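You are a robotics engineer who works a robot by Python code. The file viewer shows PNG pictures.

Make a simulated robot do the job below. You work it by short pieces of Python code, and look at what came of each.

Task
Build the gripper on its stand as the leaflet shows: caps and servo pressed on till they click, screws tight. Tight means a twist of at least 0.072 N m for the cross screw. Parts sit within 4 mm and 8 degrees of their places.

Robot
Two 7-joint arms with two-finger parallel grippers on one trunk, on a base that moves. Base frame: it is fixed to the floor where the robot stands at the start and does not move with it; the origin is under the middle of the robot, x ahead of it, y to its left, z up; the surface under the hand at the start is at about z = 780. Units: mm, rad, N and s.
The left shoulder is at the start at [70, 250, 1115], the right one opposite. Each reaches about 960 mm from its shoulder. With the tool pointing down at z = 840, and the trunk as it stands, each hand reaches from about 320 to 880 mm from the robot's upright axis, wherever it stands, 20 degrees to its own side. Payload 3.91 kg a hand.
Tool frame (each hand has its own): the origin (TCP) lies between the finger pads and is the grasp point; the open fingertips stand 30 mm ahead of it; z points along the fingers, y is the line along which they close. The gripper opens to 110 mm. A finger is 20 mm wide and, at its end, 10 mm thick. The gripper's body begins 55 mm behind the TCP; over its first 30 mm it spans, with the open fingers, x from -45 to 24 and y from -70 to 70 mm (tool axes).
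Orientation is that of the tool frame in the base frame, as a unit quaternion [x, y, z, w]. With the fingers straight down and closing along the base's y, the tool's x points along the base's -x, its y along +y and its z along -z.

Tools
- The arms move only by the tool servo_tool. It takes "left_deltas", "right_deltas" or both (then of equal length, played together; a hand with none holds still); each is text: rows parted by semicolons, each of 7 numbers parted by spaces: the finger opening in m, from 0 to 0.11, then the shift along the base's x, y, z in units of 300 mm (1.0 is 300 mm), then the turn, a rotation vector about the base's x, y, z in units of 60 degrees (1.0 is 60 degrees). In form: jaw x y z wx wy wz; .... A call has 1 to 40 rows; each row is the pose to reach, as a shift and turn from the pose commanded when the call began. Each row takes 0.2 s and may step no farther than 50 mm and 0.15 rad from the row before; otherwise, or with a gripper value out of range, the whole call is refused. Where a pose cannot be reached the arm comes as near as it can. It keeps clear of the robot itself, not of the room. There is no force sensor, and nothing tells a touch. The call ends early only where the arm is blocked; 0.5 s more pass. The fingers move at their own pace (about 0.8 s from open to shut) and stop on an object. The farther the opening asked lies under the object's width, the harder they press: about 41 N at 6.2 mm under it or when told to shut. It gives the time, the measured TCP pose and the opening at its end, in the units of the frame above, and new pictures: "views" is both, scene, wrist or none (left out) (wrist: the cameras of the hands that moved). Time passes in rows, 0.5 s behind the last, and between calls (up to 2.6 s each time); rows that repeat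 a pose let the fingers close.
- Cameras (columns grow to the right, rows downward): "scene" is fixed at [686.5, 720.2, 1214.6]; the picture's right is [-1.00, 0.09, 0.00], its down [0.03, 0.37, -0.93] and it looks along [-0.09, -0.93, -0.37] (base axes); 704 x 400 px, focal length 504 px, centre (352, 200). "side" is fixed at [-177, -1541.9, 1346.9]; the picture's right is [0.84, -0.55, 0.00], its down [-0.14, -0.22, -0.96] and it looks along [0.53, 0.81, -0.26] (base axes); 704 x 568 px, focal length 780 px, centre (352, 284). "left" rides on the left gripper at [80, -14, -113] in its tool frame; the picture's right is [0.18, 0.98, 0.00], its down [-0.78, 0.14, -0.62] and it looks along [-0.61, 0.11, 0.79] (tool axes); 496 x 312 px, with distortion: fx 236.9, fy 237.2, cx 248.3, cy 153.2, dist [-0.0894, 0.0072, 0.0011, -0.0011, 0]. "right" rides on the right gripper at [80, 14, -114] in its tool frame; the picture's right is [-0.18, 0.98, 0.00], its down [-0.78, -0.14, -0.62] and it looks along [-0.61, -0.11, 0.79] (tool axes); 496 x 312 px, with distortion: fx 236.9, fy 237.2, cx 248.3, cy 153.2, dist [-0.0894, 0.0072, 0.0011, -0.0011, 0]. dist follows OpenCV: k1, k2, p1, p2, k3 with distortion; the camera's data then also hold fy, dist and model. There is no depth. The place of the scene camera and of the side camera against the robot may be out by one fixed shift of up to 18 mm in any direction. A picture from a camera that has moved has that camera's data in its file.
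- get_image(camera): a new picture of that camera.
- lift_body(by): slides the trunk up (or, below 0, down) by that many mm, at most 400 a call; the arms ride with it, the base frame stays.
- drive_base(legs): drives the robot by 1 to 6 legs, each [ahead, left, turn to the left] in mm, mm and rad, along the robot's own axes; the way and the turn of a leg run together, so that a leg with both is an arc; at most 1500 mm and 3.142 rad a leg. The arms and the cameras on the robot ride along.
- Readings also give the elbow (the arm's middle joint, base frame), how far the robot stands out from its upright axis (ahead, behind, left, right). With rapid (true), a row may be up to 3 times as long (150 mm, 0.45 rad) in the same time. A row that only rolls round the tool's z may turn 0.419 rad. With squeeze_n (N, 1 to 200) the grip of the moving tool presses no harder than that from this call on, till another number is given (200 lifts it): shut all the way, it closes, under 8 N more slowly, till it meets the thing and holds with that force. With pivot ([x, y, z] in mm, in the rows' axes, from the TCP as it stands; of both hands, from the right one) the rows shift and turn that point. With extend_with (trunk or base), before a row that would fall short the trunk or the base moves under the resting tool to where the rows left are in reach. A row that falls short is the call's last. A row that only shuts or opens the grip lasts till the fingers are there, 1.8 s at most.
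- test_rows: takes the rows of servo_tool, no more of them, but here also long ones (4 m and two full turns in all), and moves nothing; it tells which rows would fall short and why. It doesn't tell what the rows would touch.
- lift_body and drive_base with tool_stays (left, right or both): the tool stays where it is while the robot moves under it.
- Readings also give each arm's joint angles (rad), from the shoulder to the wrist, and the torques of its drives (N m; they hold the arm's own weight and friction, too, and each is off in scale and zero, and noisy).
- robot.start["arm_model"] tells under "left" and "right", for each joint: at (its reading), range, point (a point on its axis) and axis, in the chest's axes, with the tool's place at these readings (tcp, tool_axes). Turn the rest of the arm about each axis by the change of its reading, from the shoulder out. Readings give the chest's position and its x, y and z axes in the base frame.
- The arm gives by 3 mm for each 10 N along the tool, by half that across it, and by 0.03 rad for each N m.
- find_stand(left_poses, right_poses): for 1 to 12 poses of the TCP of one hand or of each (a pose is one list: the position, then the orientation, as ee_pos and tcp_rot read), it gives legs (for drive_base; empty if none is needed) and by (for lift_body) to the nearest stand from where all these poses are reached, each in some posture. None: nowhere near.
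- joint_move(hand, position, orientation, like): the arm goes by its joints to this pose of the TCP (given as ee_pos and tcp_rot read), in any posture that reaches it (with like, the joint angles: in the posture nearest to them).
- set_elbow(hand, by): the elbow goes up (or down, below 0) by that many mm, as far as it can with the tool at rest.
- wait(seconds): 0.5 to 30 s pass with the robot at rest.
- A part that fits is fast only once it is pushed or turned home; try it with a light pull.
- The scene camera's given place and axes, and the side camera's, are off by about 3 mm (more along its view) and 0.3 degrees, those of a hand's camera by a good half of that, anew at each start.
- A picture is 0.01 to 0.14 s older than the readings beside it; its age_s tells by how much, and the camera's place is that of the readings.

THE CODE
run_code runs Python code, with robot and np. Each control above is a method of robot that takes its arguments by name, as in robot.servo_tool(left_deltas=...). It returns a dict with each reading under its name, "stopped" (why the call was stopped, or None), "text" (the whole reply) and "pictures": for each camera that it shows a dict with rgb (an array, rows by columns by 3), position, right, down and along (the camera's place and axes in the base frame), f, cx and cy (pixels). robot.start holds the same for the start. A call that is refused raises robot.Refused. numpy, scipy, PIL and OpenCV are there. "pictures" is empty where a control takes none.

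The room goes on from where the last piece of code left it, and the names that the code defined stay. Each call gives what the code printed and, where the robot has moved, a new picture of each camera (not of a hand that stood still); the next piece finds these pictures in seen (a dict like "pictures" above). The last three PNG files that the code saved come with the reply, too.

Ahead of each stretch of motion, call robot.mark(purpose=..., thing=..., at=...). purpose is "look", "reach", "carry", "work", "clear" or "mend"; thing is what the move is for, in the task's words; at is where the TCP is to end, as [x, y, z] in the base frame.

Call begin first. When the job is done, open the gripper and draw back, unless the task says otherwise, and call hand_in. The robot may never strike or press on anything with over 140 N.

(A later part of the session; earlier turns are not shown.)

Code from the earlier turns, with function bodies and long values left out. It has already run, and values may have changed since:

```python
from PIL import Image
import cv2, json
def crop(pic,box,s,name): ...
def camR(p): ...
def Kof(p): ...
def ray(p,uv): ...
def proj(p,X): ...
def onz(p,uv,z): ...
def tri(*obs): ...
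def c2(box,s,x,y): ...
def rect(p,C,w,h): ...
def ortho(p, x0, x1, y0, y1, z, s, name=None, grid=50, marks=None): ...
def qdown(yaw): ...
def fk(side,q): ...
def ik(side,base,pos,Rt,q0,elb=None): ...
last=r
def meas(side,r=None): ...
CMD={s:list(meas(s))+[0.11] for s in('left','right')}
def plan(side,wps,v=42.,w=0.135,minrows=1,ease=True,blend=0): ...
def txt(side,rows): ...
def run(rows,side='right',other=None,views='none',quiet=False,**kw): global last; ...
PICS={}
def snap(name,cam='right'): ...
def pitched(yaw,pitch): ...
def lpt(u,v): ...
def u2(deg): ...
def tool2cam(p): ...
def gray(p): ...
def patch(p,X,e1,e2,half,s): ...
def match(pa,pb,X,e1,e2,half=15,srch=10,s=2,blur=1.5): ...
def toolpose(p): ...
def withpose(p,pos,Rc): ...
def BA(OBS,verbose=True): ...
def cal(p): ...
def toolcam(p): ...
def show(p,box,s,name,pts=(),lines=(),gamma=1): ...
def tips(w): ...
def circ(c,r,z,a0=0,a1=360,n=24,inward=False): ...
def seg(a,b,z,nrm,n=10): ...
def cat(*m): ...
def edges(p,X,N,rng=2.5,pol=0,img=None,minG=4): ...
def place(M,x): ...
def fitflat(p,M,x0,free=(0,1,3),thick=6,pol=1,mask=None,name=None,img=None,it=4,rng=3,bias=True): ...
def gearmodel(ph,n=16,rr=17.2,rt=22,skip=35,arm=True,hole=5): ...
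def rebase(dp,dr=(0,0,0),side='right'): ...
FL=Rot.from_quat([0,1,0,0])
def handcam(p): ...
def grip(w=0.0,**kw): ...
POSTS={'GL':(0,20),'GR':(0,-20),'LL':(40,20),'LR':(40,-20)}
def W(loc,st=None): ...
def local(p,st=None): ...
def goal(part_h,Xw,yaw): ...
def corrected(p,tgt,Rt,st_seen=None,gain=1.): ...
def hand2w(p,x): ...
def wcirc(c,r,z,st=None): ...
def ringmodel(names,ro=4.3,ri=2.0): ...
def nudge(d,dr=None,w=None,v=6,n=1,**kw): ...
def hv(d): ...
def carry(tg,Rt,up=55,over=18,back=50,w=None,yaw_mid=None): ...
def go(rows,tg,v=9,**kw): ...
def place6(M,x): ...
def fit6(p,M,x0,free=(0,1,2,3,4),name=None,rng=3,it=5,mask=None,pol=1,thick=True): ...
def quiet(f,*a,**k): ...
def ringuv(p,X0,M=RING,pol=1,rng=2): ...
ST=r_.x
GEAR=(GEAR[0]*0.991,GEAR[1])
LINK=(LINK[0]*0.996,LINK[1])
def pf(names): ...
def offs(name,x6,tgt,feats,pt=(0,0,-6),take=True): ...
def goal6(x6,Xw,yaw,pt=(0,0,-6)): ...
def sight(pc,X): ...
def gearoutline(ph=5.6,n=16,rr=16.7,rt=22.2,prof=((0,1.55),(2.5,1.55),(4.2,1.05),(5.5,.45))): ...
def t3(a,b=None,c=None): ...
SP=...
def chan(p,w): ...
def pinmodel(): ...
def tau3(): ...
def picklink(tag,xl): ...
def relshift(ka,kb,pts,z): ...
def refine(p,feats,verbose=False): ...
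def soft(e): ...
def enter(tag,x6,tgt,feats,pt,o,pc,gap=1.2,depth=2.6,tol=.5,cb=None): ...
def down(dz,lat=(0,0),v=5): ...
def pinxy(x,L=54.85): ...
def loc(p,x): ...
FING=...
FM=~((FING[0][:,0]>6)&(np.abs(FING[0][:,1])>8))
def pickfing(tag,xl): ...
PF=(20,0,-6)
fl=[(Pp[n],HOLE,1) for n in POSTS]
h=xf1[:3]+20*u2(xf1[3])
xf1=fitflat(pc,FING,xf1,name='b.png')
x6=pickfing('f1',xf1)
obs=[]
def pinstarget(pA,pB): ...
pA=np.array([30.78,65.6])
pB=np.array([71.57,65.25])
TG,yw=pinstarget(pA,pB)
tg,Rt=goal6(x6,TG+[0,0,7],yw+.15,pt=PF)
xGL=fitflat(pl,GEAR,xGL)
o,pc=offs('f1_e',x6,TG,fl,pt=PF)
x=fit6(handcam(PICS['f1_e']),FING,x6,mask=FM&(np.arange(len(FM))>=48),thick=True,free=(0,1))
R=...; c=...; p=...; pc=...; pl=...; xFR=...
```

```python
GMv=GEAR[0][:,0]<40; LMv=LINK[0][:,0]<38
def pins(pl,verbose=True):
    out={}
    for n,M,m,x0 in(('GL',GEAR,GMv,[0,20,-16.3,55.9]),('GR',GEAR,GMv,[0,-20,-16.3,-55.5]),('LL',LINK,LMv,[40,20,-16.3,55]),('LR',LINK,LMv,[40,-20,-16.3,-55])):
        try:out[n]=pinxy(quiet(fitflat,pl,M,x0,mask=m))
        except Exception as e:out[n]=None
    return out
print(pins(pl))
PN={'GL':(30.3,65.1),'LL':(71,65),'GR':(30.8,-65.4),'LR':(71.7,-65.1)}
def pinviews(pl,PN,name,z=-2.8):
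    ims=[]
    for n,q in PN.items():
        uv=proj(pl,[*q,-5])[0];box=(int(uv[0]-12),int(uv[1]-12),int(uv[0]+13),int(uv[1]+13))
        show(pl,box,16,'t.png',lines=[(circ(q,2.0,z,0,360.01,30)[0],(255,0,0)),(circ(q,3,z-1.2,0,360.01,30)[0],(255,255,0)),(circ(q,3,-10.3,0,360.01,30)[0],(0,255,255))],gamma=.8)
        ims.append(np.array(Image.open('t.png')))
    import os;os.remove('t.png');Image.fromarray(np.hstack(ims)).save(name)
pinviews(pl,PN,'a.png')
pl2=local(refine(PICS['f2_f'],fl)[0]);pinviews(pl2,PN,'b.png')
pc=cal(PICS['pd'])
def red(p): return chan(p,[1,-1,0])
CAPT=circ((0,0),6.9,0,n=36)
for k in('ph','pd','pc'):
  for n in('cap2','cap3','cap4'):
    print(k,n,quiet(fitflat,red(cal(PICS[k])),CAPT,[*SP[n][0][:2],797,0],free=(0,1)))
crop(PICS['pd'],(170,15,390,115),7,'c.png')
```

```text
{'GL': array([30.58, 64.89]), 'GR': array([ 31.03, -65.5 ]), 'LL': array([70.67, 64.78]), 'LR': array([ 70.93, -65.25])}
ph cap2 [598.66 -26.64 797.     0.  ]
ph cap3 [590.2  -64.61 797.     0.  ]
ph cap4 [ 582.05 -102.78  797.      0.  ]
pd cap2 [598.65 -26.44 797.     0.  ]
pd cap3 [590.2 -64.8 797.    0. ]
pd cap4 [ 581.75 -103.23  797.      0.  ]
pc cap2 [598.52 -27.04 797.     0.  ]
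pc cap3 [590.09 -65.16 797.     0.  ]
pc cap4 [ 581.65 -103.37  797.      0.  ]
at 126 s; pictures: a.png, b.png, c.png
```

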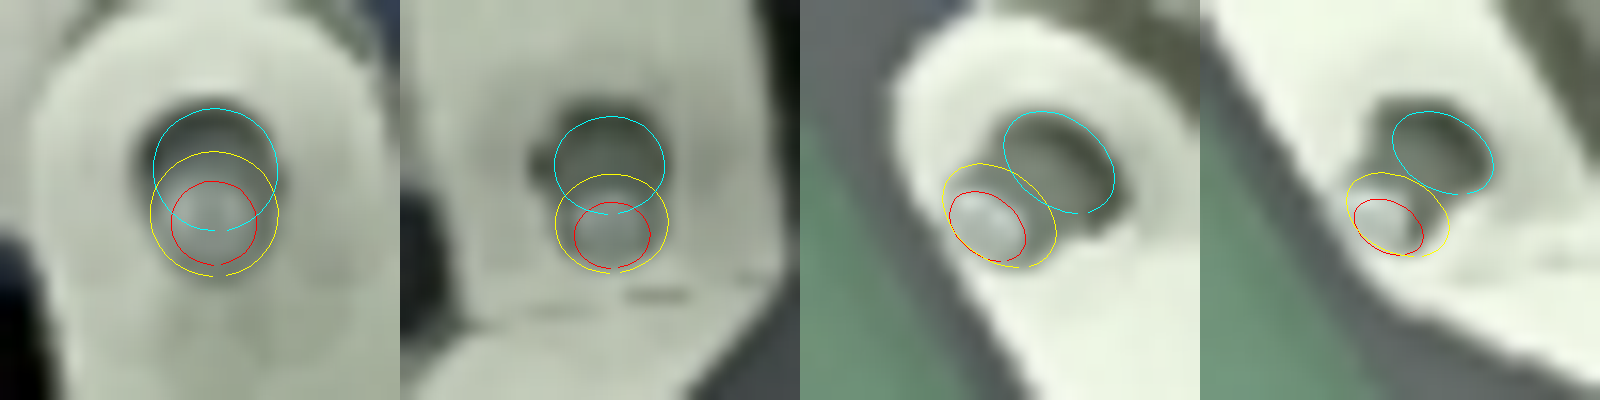

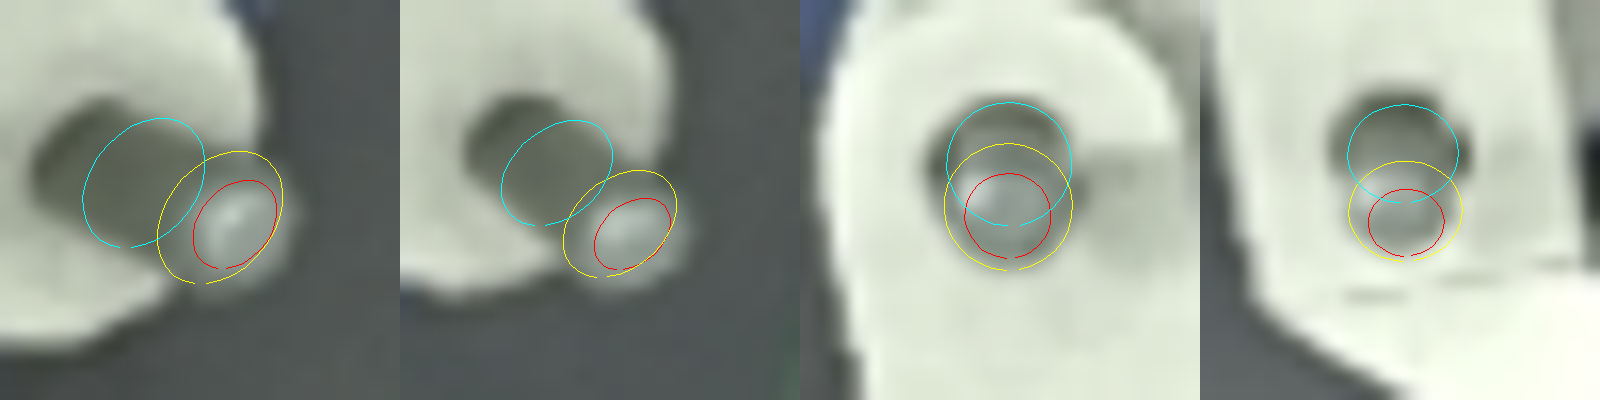

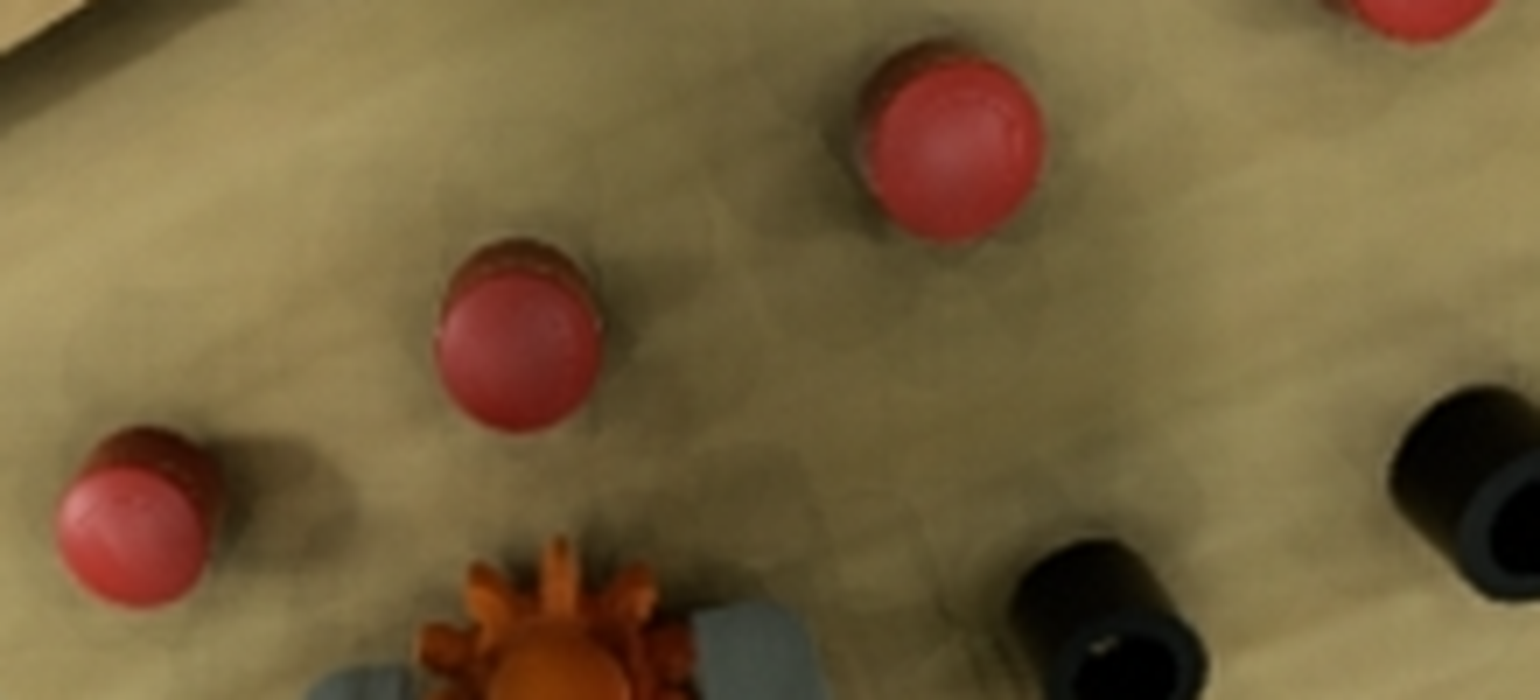

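```python
def chroma(p):
    q=dict(p);a=p['rgb'].astype(np.float32);q['g']=255*(a[...,0]-a[...,1])/(a[...,0]+a[...,1]+30);return q
def fitcyl(p,x0,r,H,name=None,arc=None,pol=1,rng=2.5):
    x=np.array([*x0[:3],0.]);A,N=circ((0,0),r,0,n=60);v=p['position']-x[:3];v/=np.linalg.norm(v[:2])
    near=N@v>0;A[near,2]=-H
    m=np.ones(60,bool) if arc is None else np.abs(N[:,0])>arc
    return fitflat(p,(A,N),x,free=(0,1),thick=0,mask=m,name=name,pol=pol,rng=rng)
CAPS={'cap1':[607.0,11.3],'cap2':[598.5,-26.8],'cap3':[590.1,-64.9],'cap4':[581.8,-103.1]}
def reach(g,Rt,w,rise=8,over=34,back=45):
    c=CMD['right'][0];d=g-c;d[2]=0;d/=np.linalg.norm(d)
    a=c+35*d+[0,0,rise];b=g-back*d;b[2]=max(g[2]+over+22,min(a[2],g[2]+70))
    rows=plan('right',[(a,None,w),(b,Rt,w),(g+[0,0,over],Rt,w)],blend=.7)
    sv=list(CMD['right']);CMD['right']=list(rows[-1]);r2=plan('right',[(g,None,None)],v=13);CMD['right']=sv
    return run(rows+r2)
def pickcap(n):
    g=np.array([*CAPS[n],818.0])-.6*u2(63)+[.8,0,0]
    robot.mark(purpose='reach',thing='cap',at=g.tolist())
    reach(g,qdown(-26.8),.025)
    p=snap(n+'d');z1=toolpose(p)[0][2]
    x=fitcyl(chroma(handcam(p)),[0,.6,797.2-z1],6.95,10.5,name='b.png',rng=4)
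    assert np.hypot(x[0],x[1]-.6)<3
    grip(0.0,squeeze_n=41)
    p=snap(n+'c');z2=toolpose(p)[0][2];z=797.2-(z1+z2+CMD['right'][0][2]+.4)/3
    x=fitcyl(chroma(handcam(p)),[x[0],.6,z],6.95,10.5,name='a.png',arc=.55)
    return np.array([x[0],.5*(x[1]+.65),z,0,0,0])
x6=pickcap('cap4')
```

```text
t=128.9 right at [ 580.9 -103.   819.1] err [-1.43  0.63  1.1 ] rot err(mrad) [-0.5 -1.9 -4.7] w 24.9 q [ 1.22  1.1  -1.54  2.41 -1.89  1.5  -0.99] tau [13.7   3.94  6.56  2.27  0.   -0.07 -0.06]
fit [ -0.2   -0.05 -21.45   0.  ] n 57 rms 0.57 bias -0.59
t=129.5 right at [ 580.5 -103.5  819.4] err [-1.83  0.13  1.4 ] rot err(mrad) [ 0.   0.  -4.7] w 12.7 q [ 1.22  1.1  -1.54  2.41 -1.89  1.5  -0.99] tau [14.57  4.52  6.95  2.46 -0.01 -0.03  0.02]
fit [ -0.23   0.46 -21.48   0.  ] n 36 rms 0.22 bias -0.63
at 130 s; pictures: scene, right, side, b.png, a.png
```

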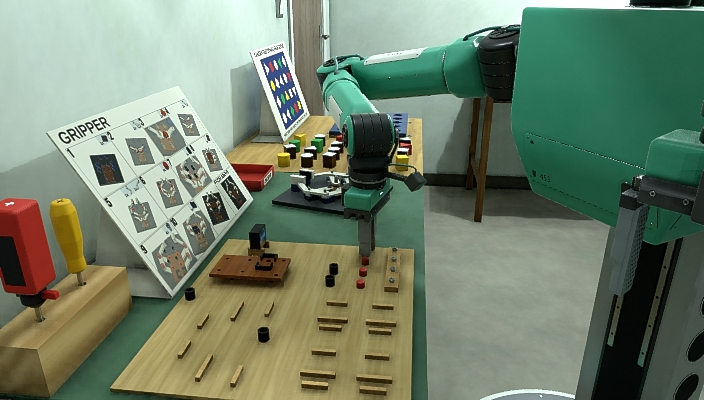

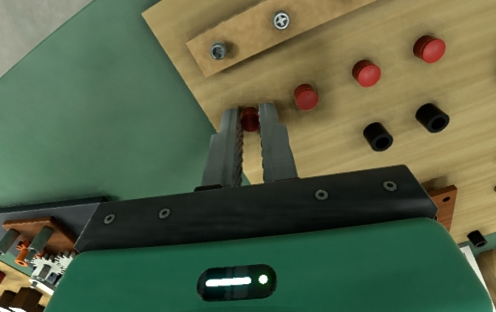

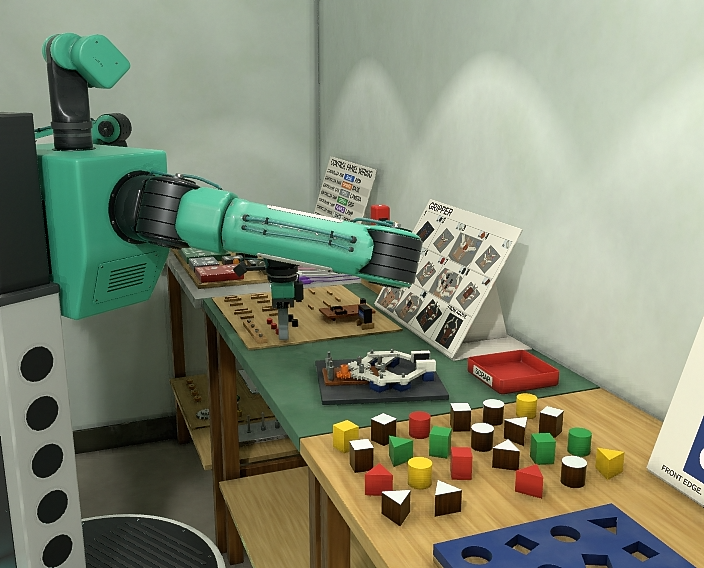

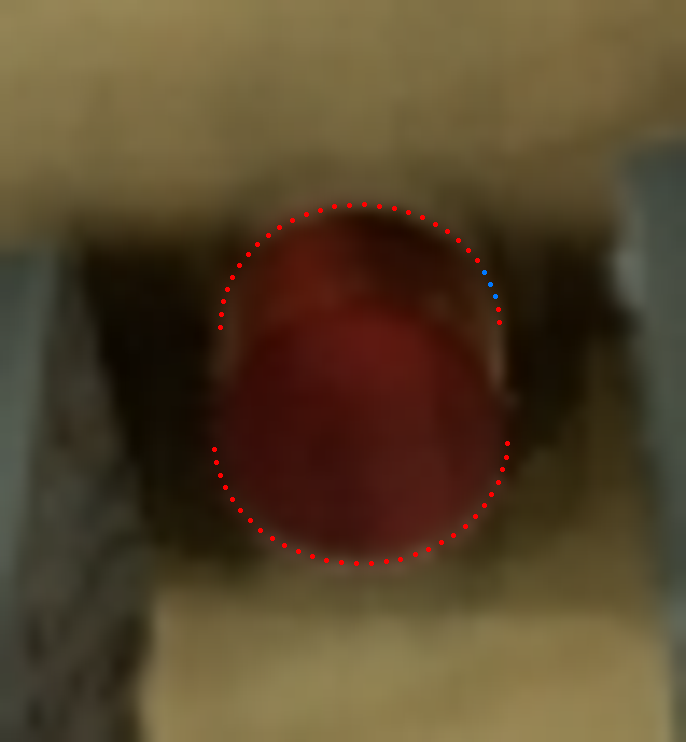

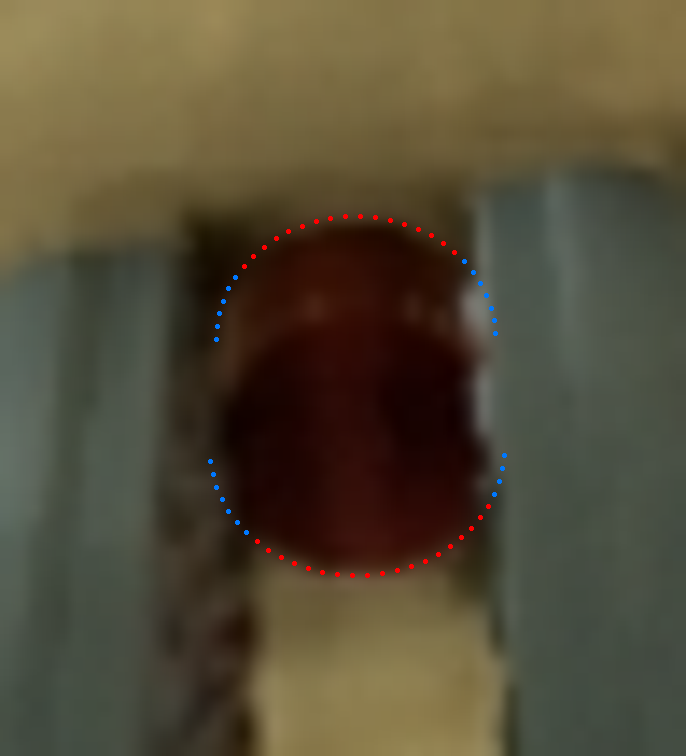

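```python
PN={'GL':np.array([30.5,65.0]),'LL':np.array([70.7,64.85]),'GR':np.array([30.9,-65.5]),'LR':np.array([71.4,-65.2])}
PC=(0,0,-10.5)
def capto(n,pn,x6):
    TG=W([*PN[pn],-2.8])
    tg,Rt=goal6(x6,TG+[0,0,7],-26.8,pt=PC)
    robot.mark(purpose='carry',thing='cap',at=(tg-[0,0,14]).tolist())
    go(carry(tg+[1.2,.3,0],Rt,up=64,over=14,back=30),tg+[1.2,.3,0],v=6)
    o,pc=offs(n+'s',x6,TG,fl,pt=PC);print(pins(local(pc))[pn],PN[pn])
    return TG,o,pc
TG,o,pc=capto('cap4','GR',x6)
fitcyl(chroma(handcam(PICS['cap4s'])),x6,6.95,10.5,arc=.55)
show(pc,(190,40,400,190),7,'a.png',lines=[wcirc(POSTS[n],4.4,0) for n in POSTS]+[wcirc(PN['GR'],3,z) for z in(-2.8,-10.3)],gamma=.8)
```

```text
t=132.8 right at [ 589.5 -465.1  862.6] err [-0.69  0.88 -0.63] rot err(mrad) [ 0.   0.  -4.7] w 12.7 q [ 1.31  2.09 -1.6   2.2  -1.62  1.29 -2.21] tau [-2.31  5.64  8.16 -0.2  -0.04  0.    0.02]
refine [-0.13 -0.42  0.09 -0.22 -0.56  0.13] res px [-0.34 -0.01  0.02 -0.17  0.17  0.23  0.06  0.01]
yaw rel -0.02 pitch 0.05 roll 0.07 part - target [0.41 0.27 6.33] cmd-actual [0.79 0.08 0.67]
[ 30.71 -65.41] [ 30.9 -65.5]
fit [ -0.34   0.78 -21.48   0.  ] n 35 rms 0.24 bias -0.74
at 133 s; pictures: scene, right, side, a.png
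```

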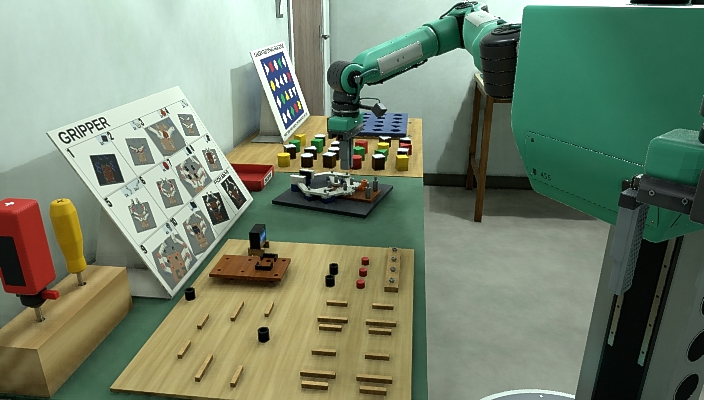

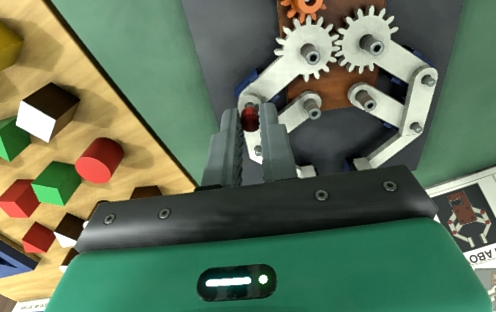

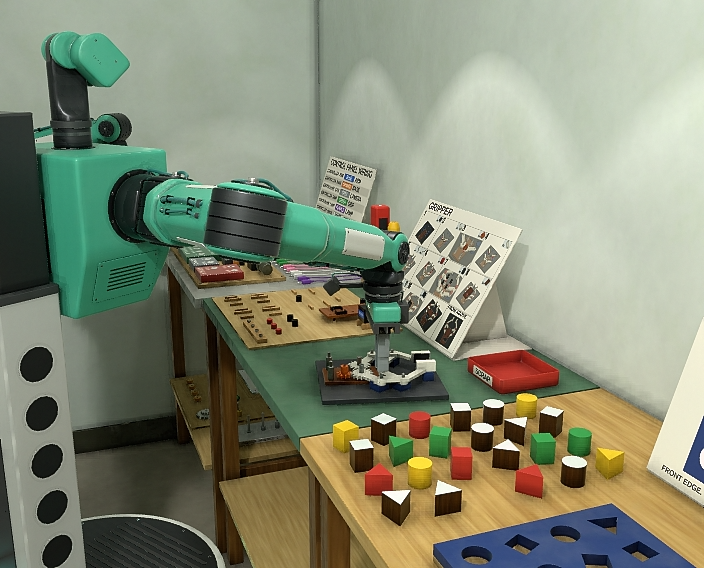

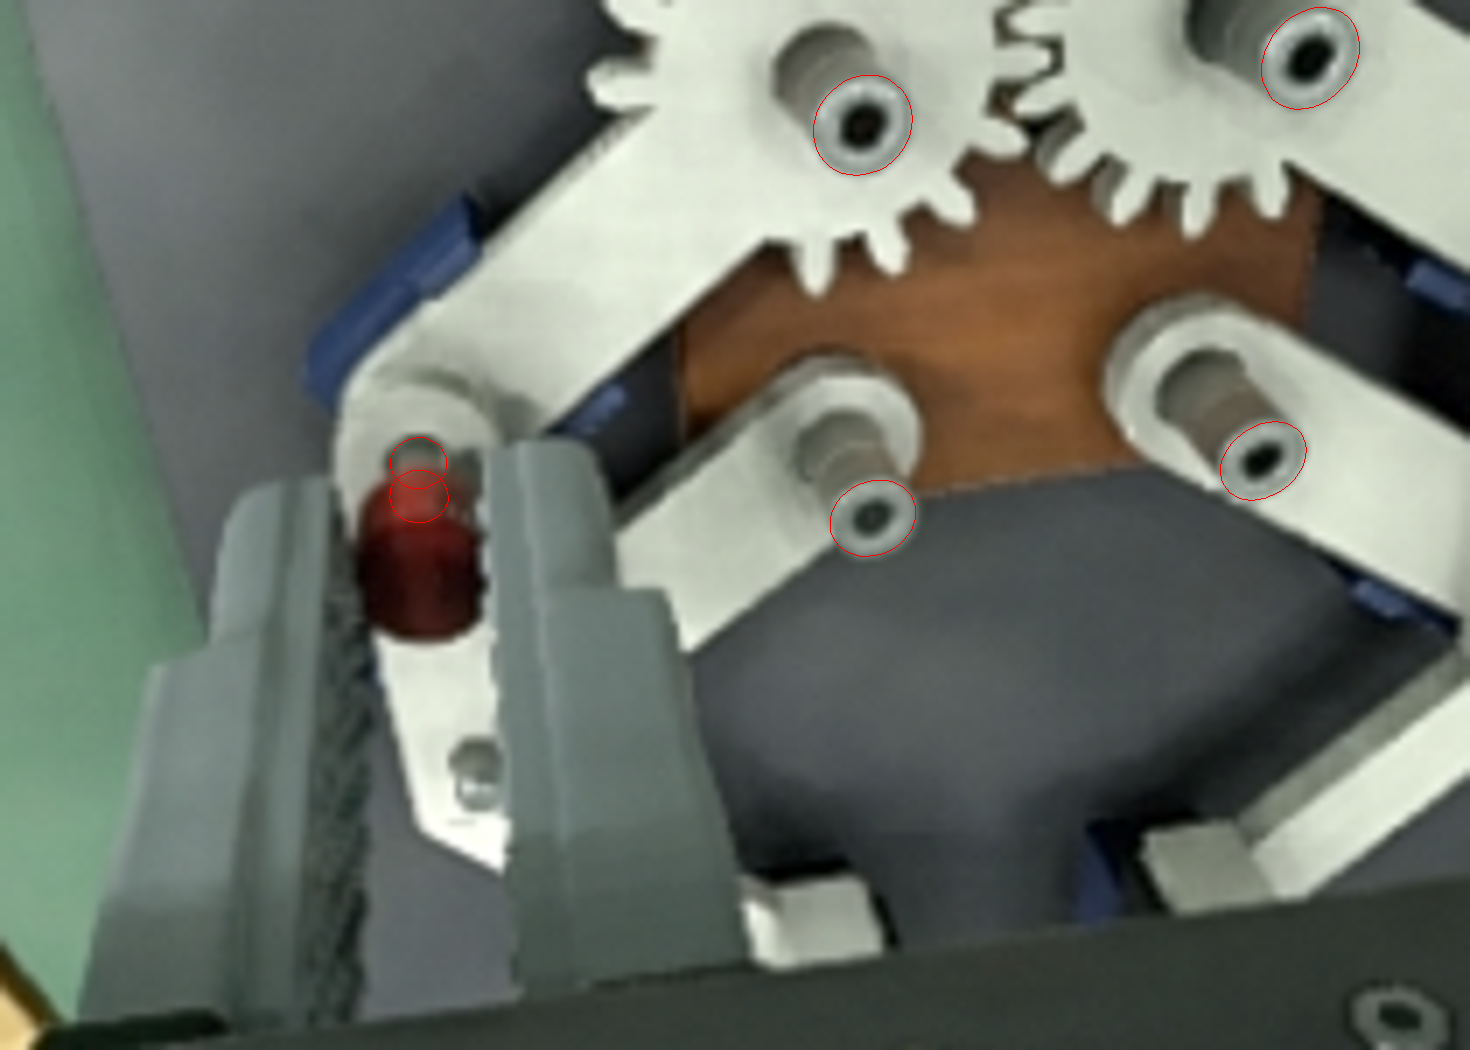

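```python
x6[:2]=[-.28,.66];PN['GR']=np.array([30.8,-65.45]);TG=W([*PN['GR'],-2.8])
o,pc=offs('cap4s',x6,TG,fl,pt=PC,take=False)
o,pc=enter('cap4',x6,TG,fl,PC,o,pc,depth=3)
fitcyl(chroma(handcam(PICS['cap4_in'])),x6,6.95,10.5,arc=.55)
show(pc,(215,85,295,165),10,'a.png',lines=[wcirc(PN['GR'],7,z) for z in(-10.3,)],gamma=.8)
```

```text
refine [-0.13 -0.42  0.09 -0.22 -0.56  0.13] res px [-0.34 -0.01  0.02 -0.17  0.17  0.23  0.06  0.01]
yaw rel -0.02 pitch 0.05 roll 0.07 part - target [0.47 0.3  6.33] cmd-actual [0.79 0.08 0.67]
refine [-0.19  0.81 -0.71 -0.19 -0.33 -0.33] res px [-0.35  0.04  0.14 -0.22  0.1   0.18  0.03 -0.04]
yaw rel -0.06 pitch -0.00 roll 0.01 part - target [-0.41  0.37  1.79] cmd-actual [ 1.   -0.18  0.08]
t=134.7 right at [ 590.3 -466.6  853.7] err [ 0.64 -0.33  0.39] rot err(mrad) [ 0.   0.  -4.7] w 12.7 q [ 1.3   2.08 -1.62  2.19 -1.63  1.26 -2.2 ] tau [-2.64  5.25  7.72  0.02 -0.06 -0.04 -0.03]
refine [-0.31  0.46 -0.01 -0.27 -0.21 -0.08] res px [-0.15 -0.12  0.15 -0.09 -0.02  0.15  0.02  0.07]
yaw rel -0.10 pitch 0.02 roll -0.03 part - target [ 0.13  0.4  -2.43] cmd-actual [ 0.6  -0.37 -0.49]
fit [ -0.35   0.49 -21.48   0.  ] n 36 rms 0.18 bias -0.78
at 135 s; pictures: scene, right, side, a.png
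```

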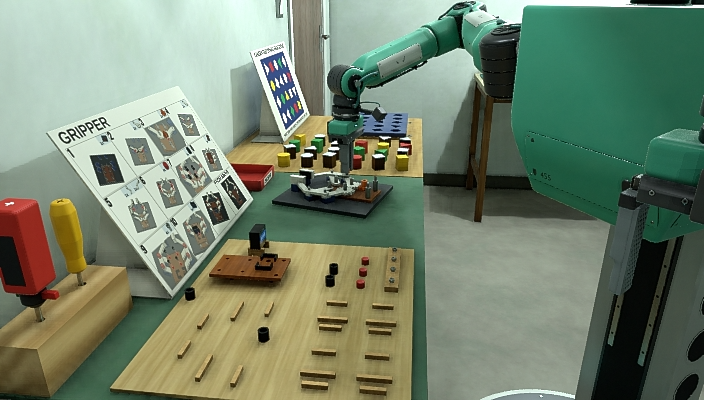

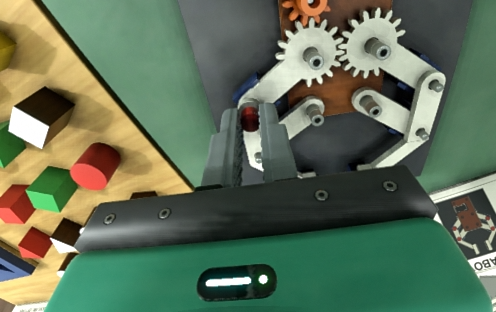

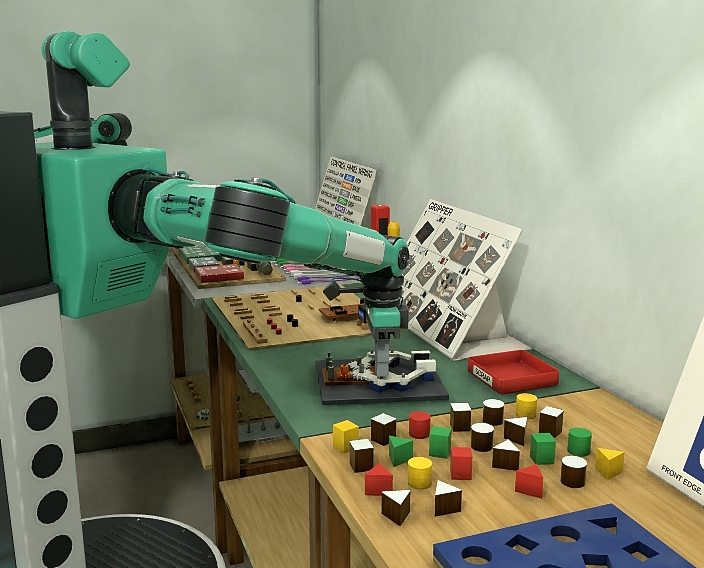

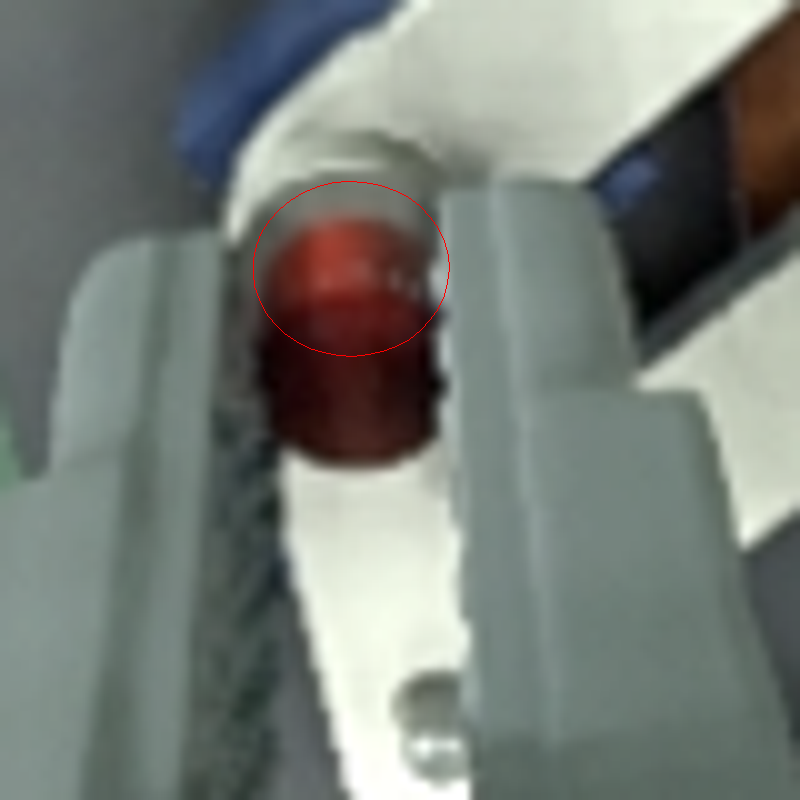

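```python
robot.mark(purpose='work',thing='cap',at=(CMD['right'][0]-[0,0,5]).tolist())
def depth(name,x6,TG,pt,fe=None):
    p=snap(name);pc,t,R=refine(p,fe or fl);o=t+(R*FL).apply(x6[:3]+np.array(pt))-TG
    d=t[2]-CMD['right'][0][2]
    print(name,'off',o,'give %.1f'%d,'tau',np.array(last['right_joint torques']));return o,d,pc
for i in range(4):
    nudge([0,-.1 if i==0 else 0,-3],v=2,quiet=True)
    o,d,pc=depth('cap4_p%d'%i,x6,TG,PC)
    x=quiet(fitcyl,chroma(handcam(PICS['cap4_p%d'%i])),x6,6.95,10.5,arc=.55);print('   in hand',x[:2])
    if d>6:break
show(pc,(215,85,295,165),10,'a.png',lines=[wcirc(PN['GR'],7,z) for z in(-10.3,)],gamma=.8)
```

```text
cap4_p0 off [-0.11 -0.34 -5.33] give 0.6 tau [-2.17  6.38  7.68  0.2   0.05 -0.01 -0.04]
   in hand [-0.32  0.32]
cap4_p1 off [ 0.05 -0.07 -7.41] give 1.5 tau [-3.08  5.09  6.34 -0.29 -0.09 -0.02  0.01]
   in hand [-0.29  0.41]
cap4_p2 off [-0.04 -0.03 -7.84] give 4.1 tau [-3.79  4.17  4.71  0.01  0.19 -0.05 -0.05]
   in hand [-0.32  0.28]
cap4_p3 off [-0.07  0.02 -7.92] give 7.0 tau [-5.35  2.87  2.92  0.4   0.36 -0.17 -0.06]
   in hand [-0.29  0.36]
at 138 s; pictures: scene, right, side, a.png
```

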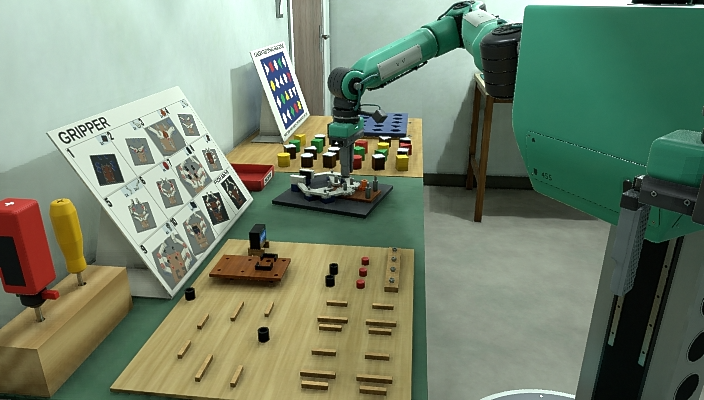

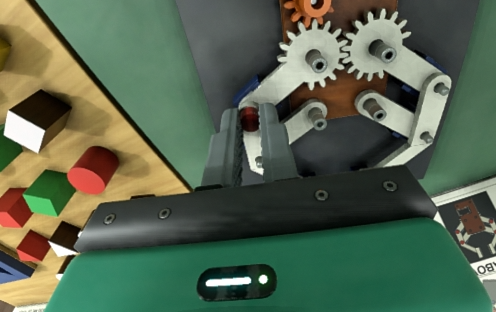

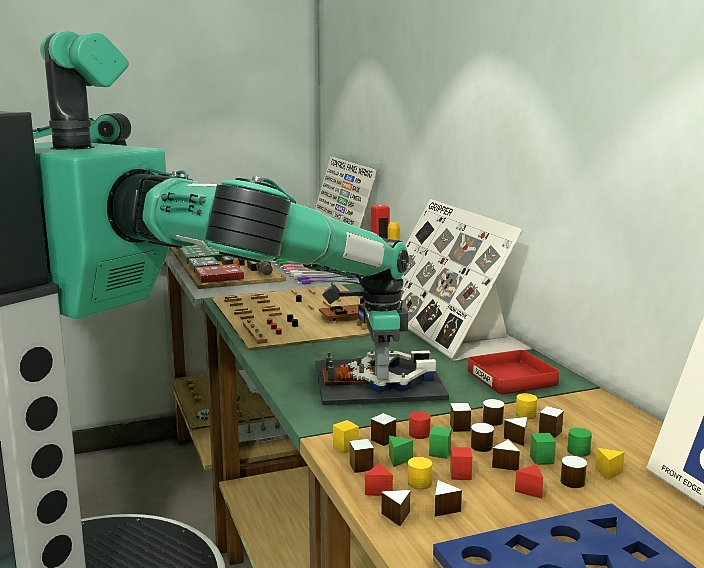

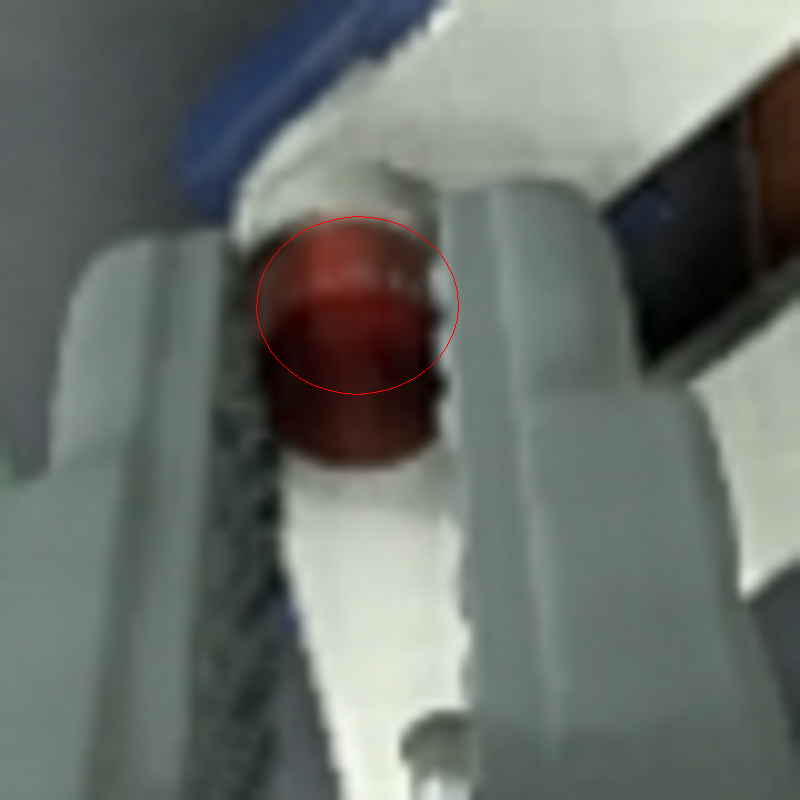

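```python
nudge([0,0,7.0+2.3],v=4,quiet=True)
o,d,pc=depth('cap4_u',x6,TG,PC)
def pair(ka,kb,box,s,name,gamma=.8):
    a=[(255*(PICS[k]['rgb'][box[1]:box[3],box[0]:box[2]]/255.)**gamma).astype(np.uint8) for k in (ka,kb)]
    Image.fromarray(np.hstack([cv2.resize(x,None,fx=s,fy=s,interpolation=cv2.INTER_CUBIC) for x in a])).save(name)
pair('cap4_p1','cap4_u',(220,70,290,165),10,'a.png')
```

```text
cap4_u off [ 0.12  0.26 -6.62] give -1.0 tau [-2.2   6.49  7.91  0.38  0.05 -0.02 -0.08]
at 139 s; pictures: scene, side, a.png
```

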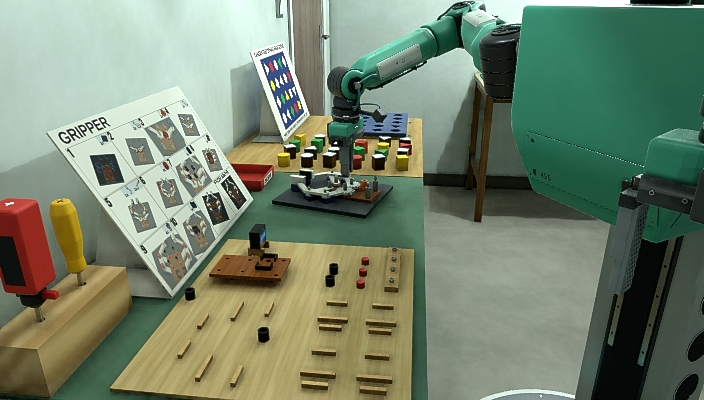

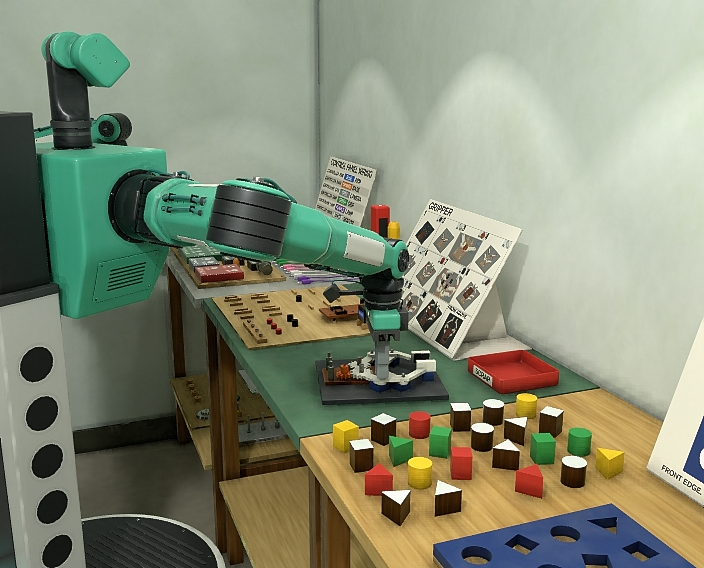

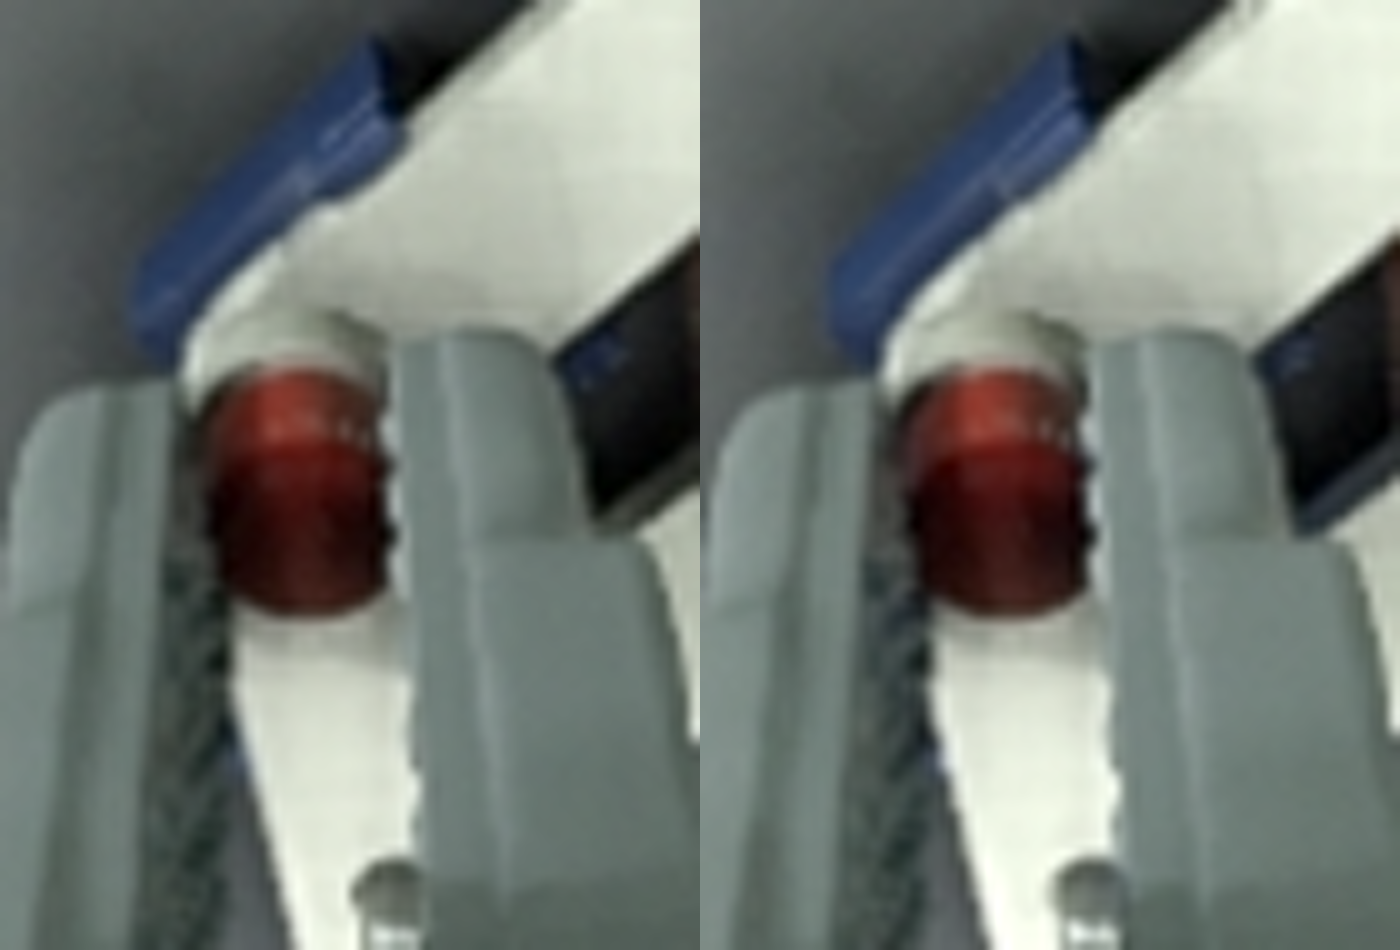

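```python
nudge([0,0,1.3],v=4,quiet=True)
o,d,pc=depth('cap4_v',x6,TG,PC)
pair('cap4_p1','cap4_v',(220,70,290,165),10,'a.png')
def imshift(ka,kb,box):
    A=gray(PICS[ka])[box[1]:box[3],box[0]:box[2]];B=gray(PICS[kb])[box[1]-4:box[3]+4,box[0]-4:box[2]+4]
    A=cv2.resize(A,None,fx=8,fy=8,interpolation=cv2.INTER_CUBIC);B=cv2.resize(B,None,fx=8,fy=8,interpolation=cv2.INTER_CUBIC)
    M=cv2.matchTemplate(B,A,cv2.TM_CCOEFF_NORMED);j,i=np.unravel_index(M.argmax(),M.shape);return (i/8-4,j/8-4,round(float(M.max()),2))
print('finger end',imshift('cap4_p1','cap4_v',(242,97,257,105)),'rest',imshift('cap4_p1','cap4_v',(250,72,262,80)),' before entry (free cap, -5.3):',imshift('cap4_p1','cap4_p0',(242,97,257,105)))
```

```text
cap4_v off [ 0.13  0.32 -4.92] give -0.6 tau [-1.75  6.4   7.93  0.47  0.07  0.11 -0.07]
finger end (np.float64(-0.375), np.float64(0.5), 0.98) rest (np.float64(-0.75), np.float64(-1.625), 0.96)  before entry (free cap, -5.3): (np.float64(0.625), np.float64(-1.25), 0.93)
at 140 s; pictures: scene, side, a.png
```

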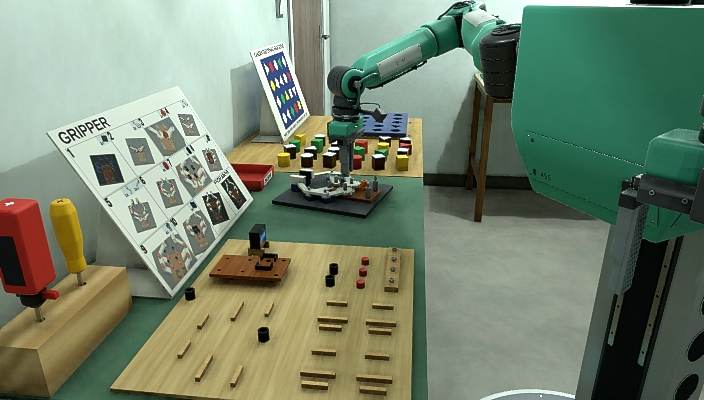

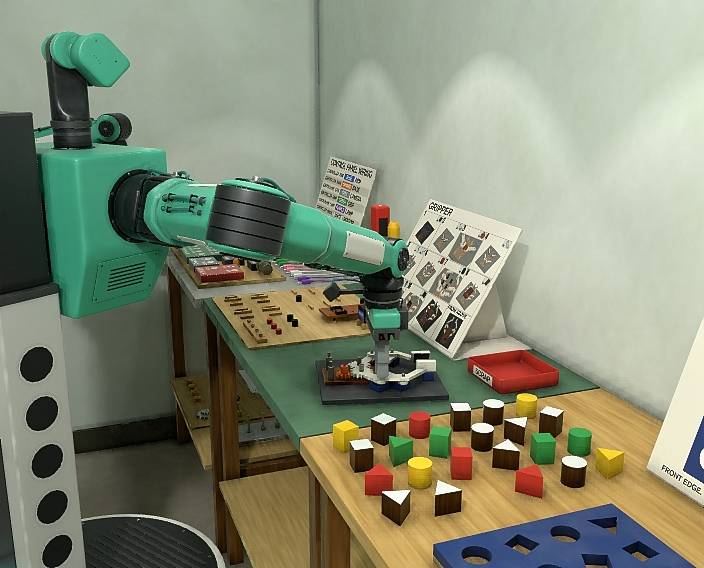

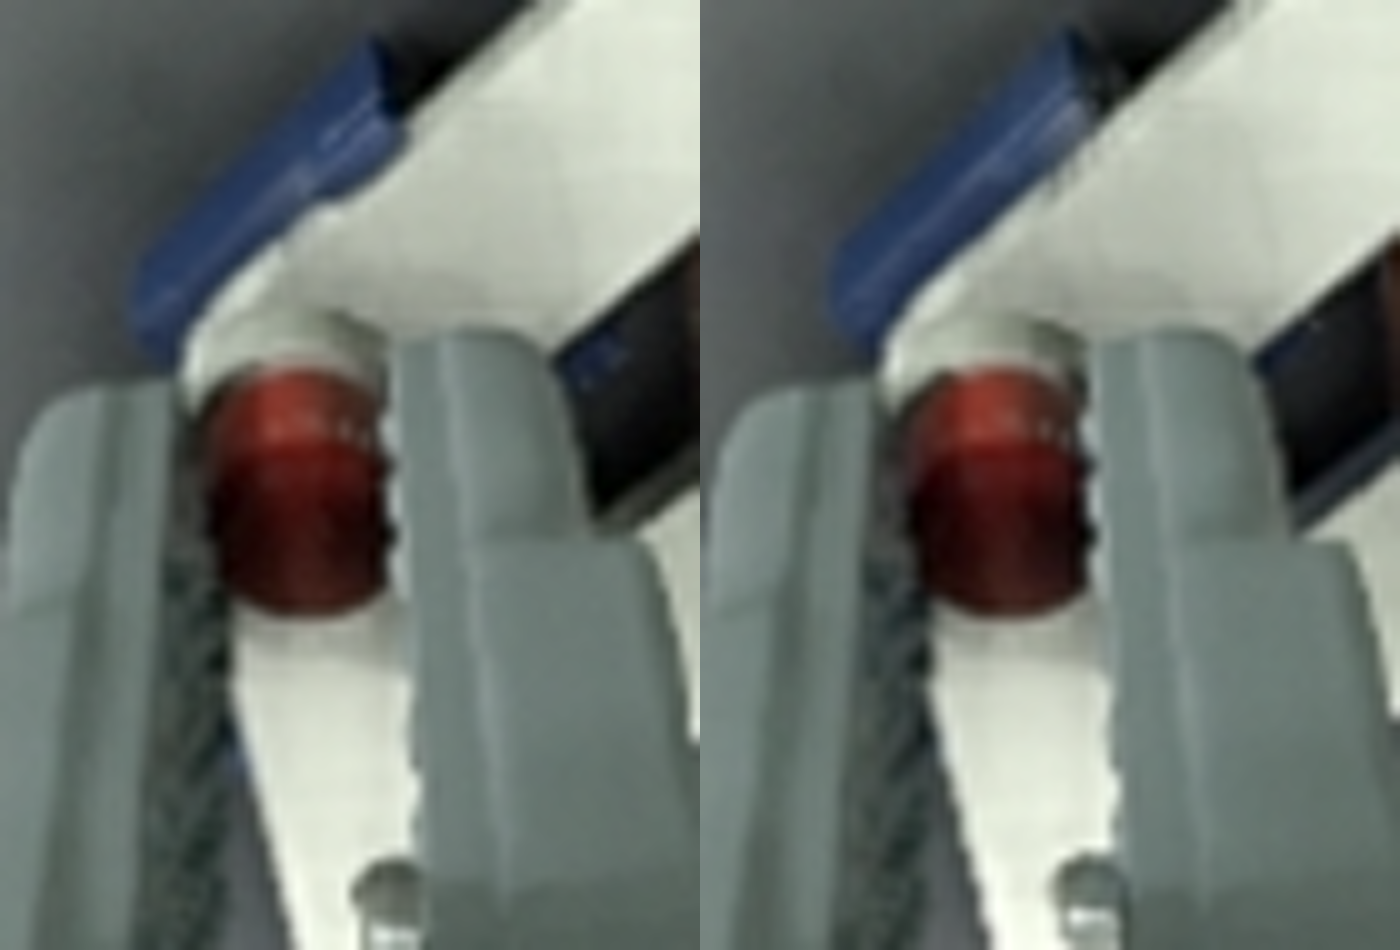

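```python
def letgo(thing,w=.024,up=36):
    c=CMD['right'][0]
    robot.mark(purpose='clear',thing=thing,at=(c+[0,0,up]).tolist())
    grip(w,quiet=True);run(plan('right',[(c+[0,0,up],None,w)],v=20),quiet=True)
nudge([0,0,-3.2],v=4,quiet=True)
letgo('cap')
p=snap('cap4_f');pc,t,R=refine(p,fl);pl=local(pc);print(pins(pl))
print(quiet(fitcyl,chroma(pl),[*PN['GR'],-0.2],6.95,10.5))
pinviews(pl,PN,'c.png')
x6=pickcap('cap3')
```

```text
{'GL': array([30.79, 65.11]), 'GR': array([ 30.62, -65.19]), 'LL': array([70.79, 64.94]), 'LR': array([ 71.46, -65.23])}
[ 31.14 -65.34  -0.2    0.  ]
t=146.1 right at [590.2 -64.7 816.6] err [-0.43  0.73 -1.4 ] rot err(mrad) [ 0.5  1.9 -4.7] w 24.8 q [ 1.21  0.98 -1.52  2.35 -1.89  1.54 -0.95] tau [16.28  4.27  7.4   2.32  0.08 -0.09 -0.05]
fit [ -0.68   0.14 -20.27   0.  ] n 59 rms 0.57 bias -0.66
t=146.7 right at [589.9 -65.  816.3] err [-0.73  0.43 -1.7 ] rot err(mrad) [ 0.5  1.9 -4.7] w 12.6 q [ 1.21  0.98 -1.52  2.35 -1.89  1.53 -0.95] tau [15.27  4.23  6.85  2.46  0.03  0.02 -0.04]
fit [ -0.46   0.58 -20.46   0.  ] n 37 rms 0.22 bias -0.76
at 147 s; pictures: scene, right, side, c.png, b.png, a.png
```

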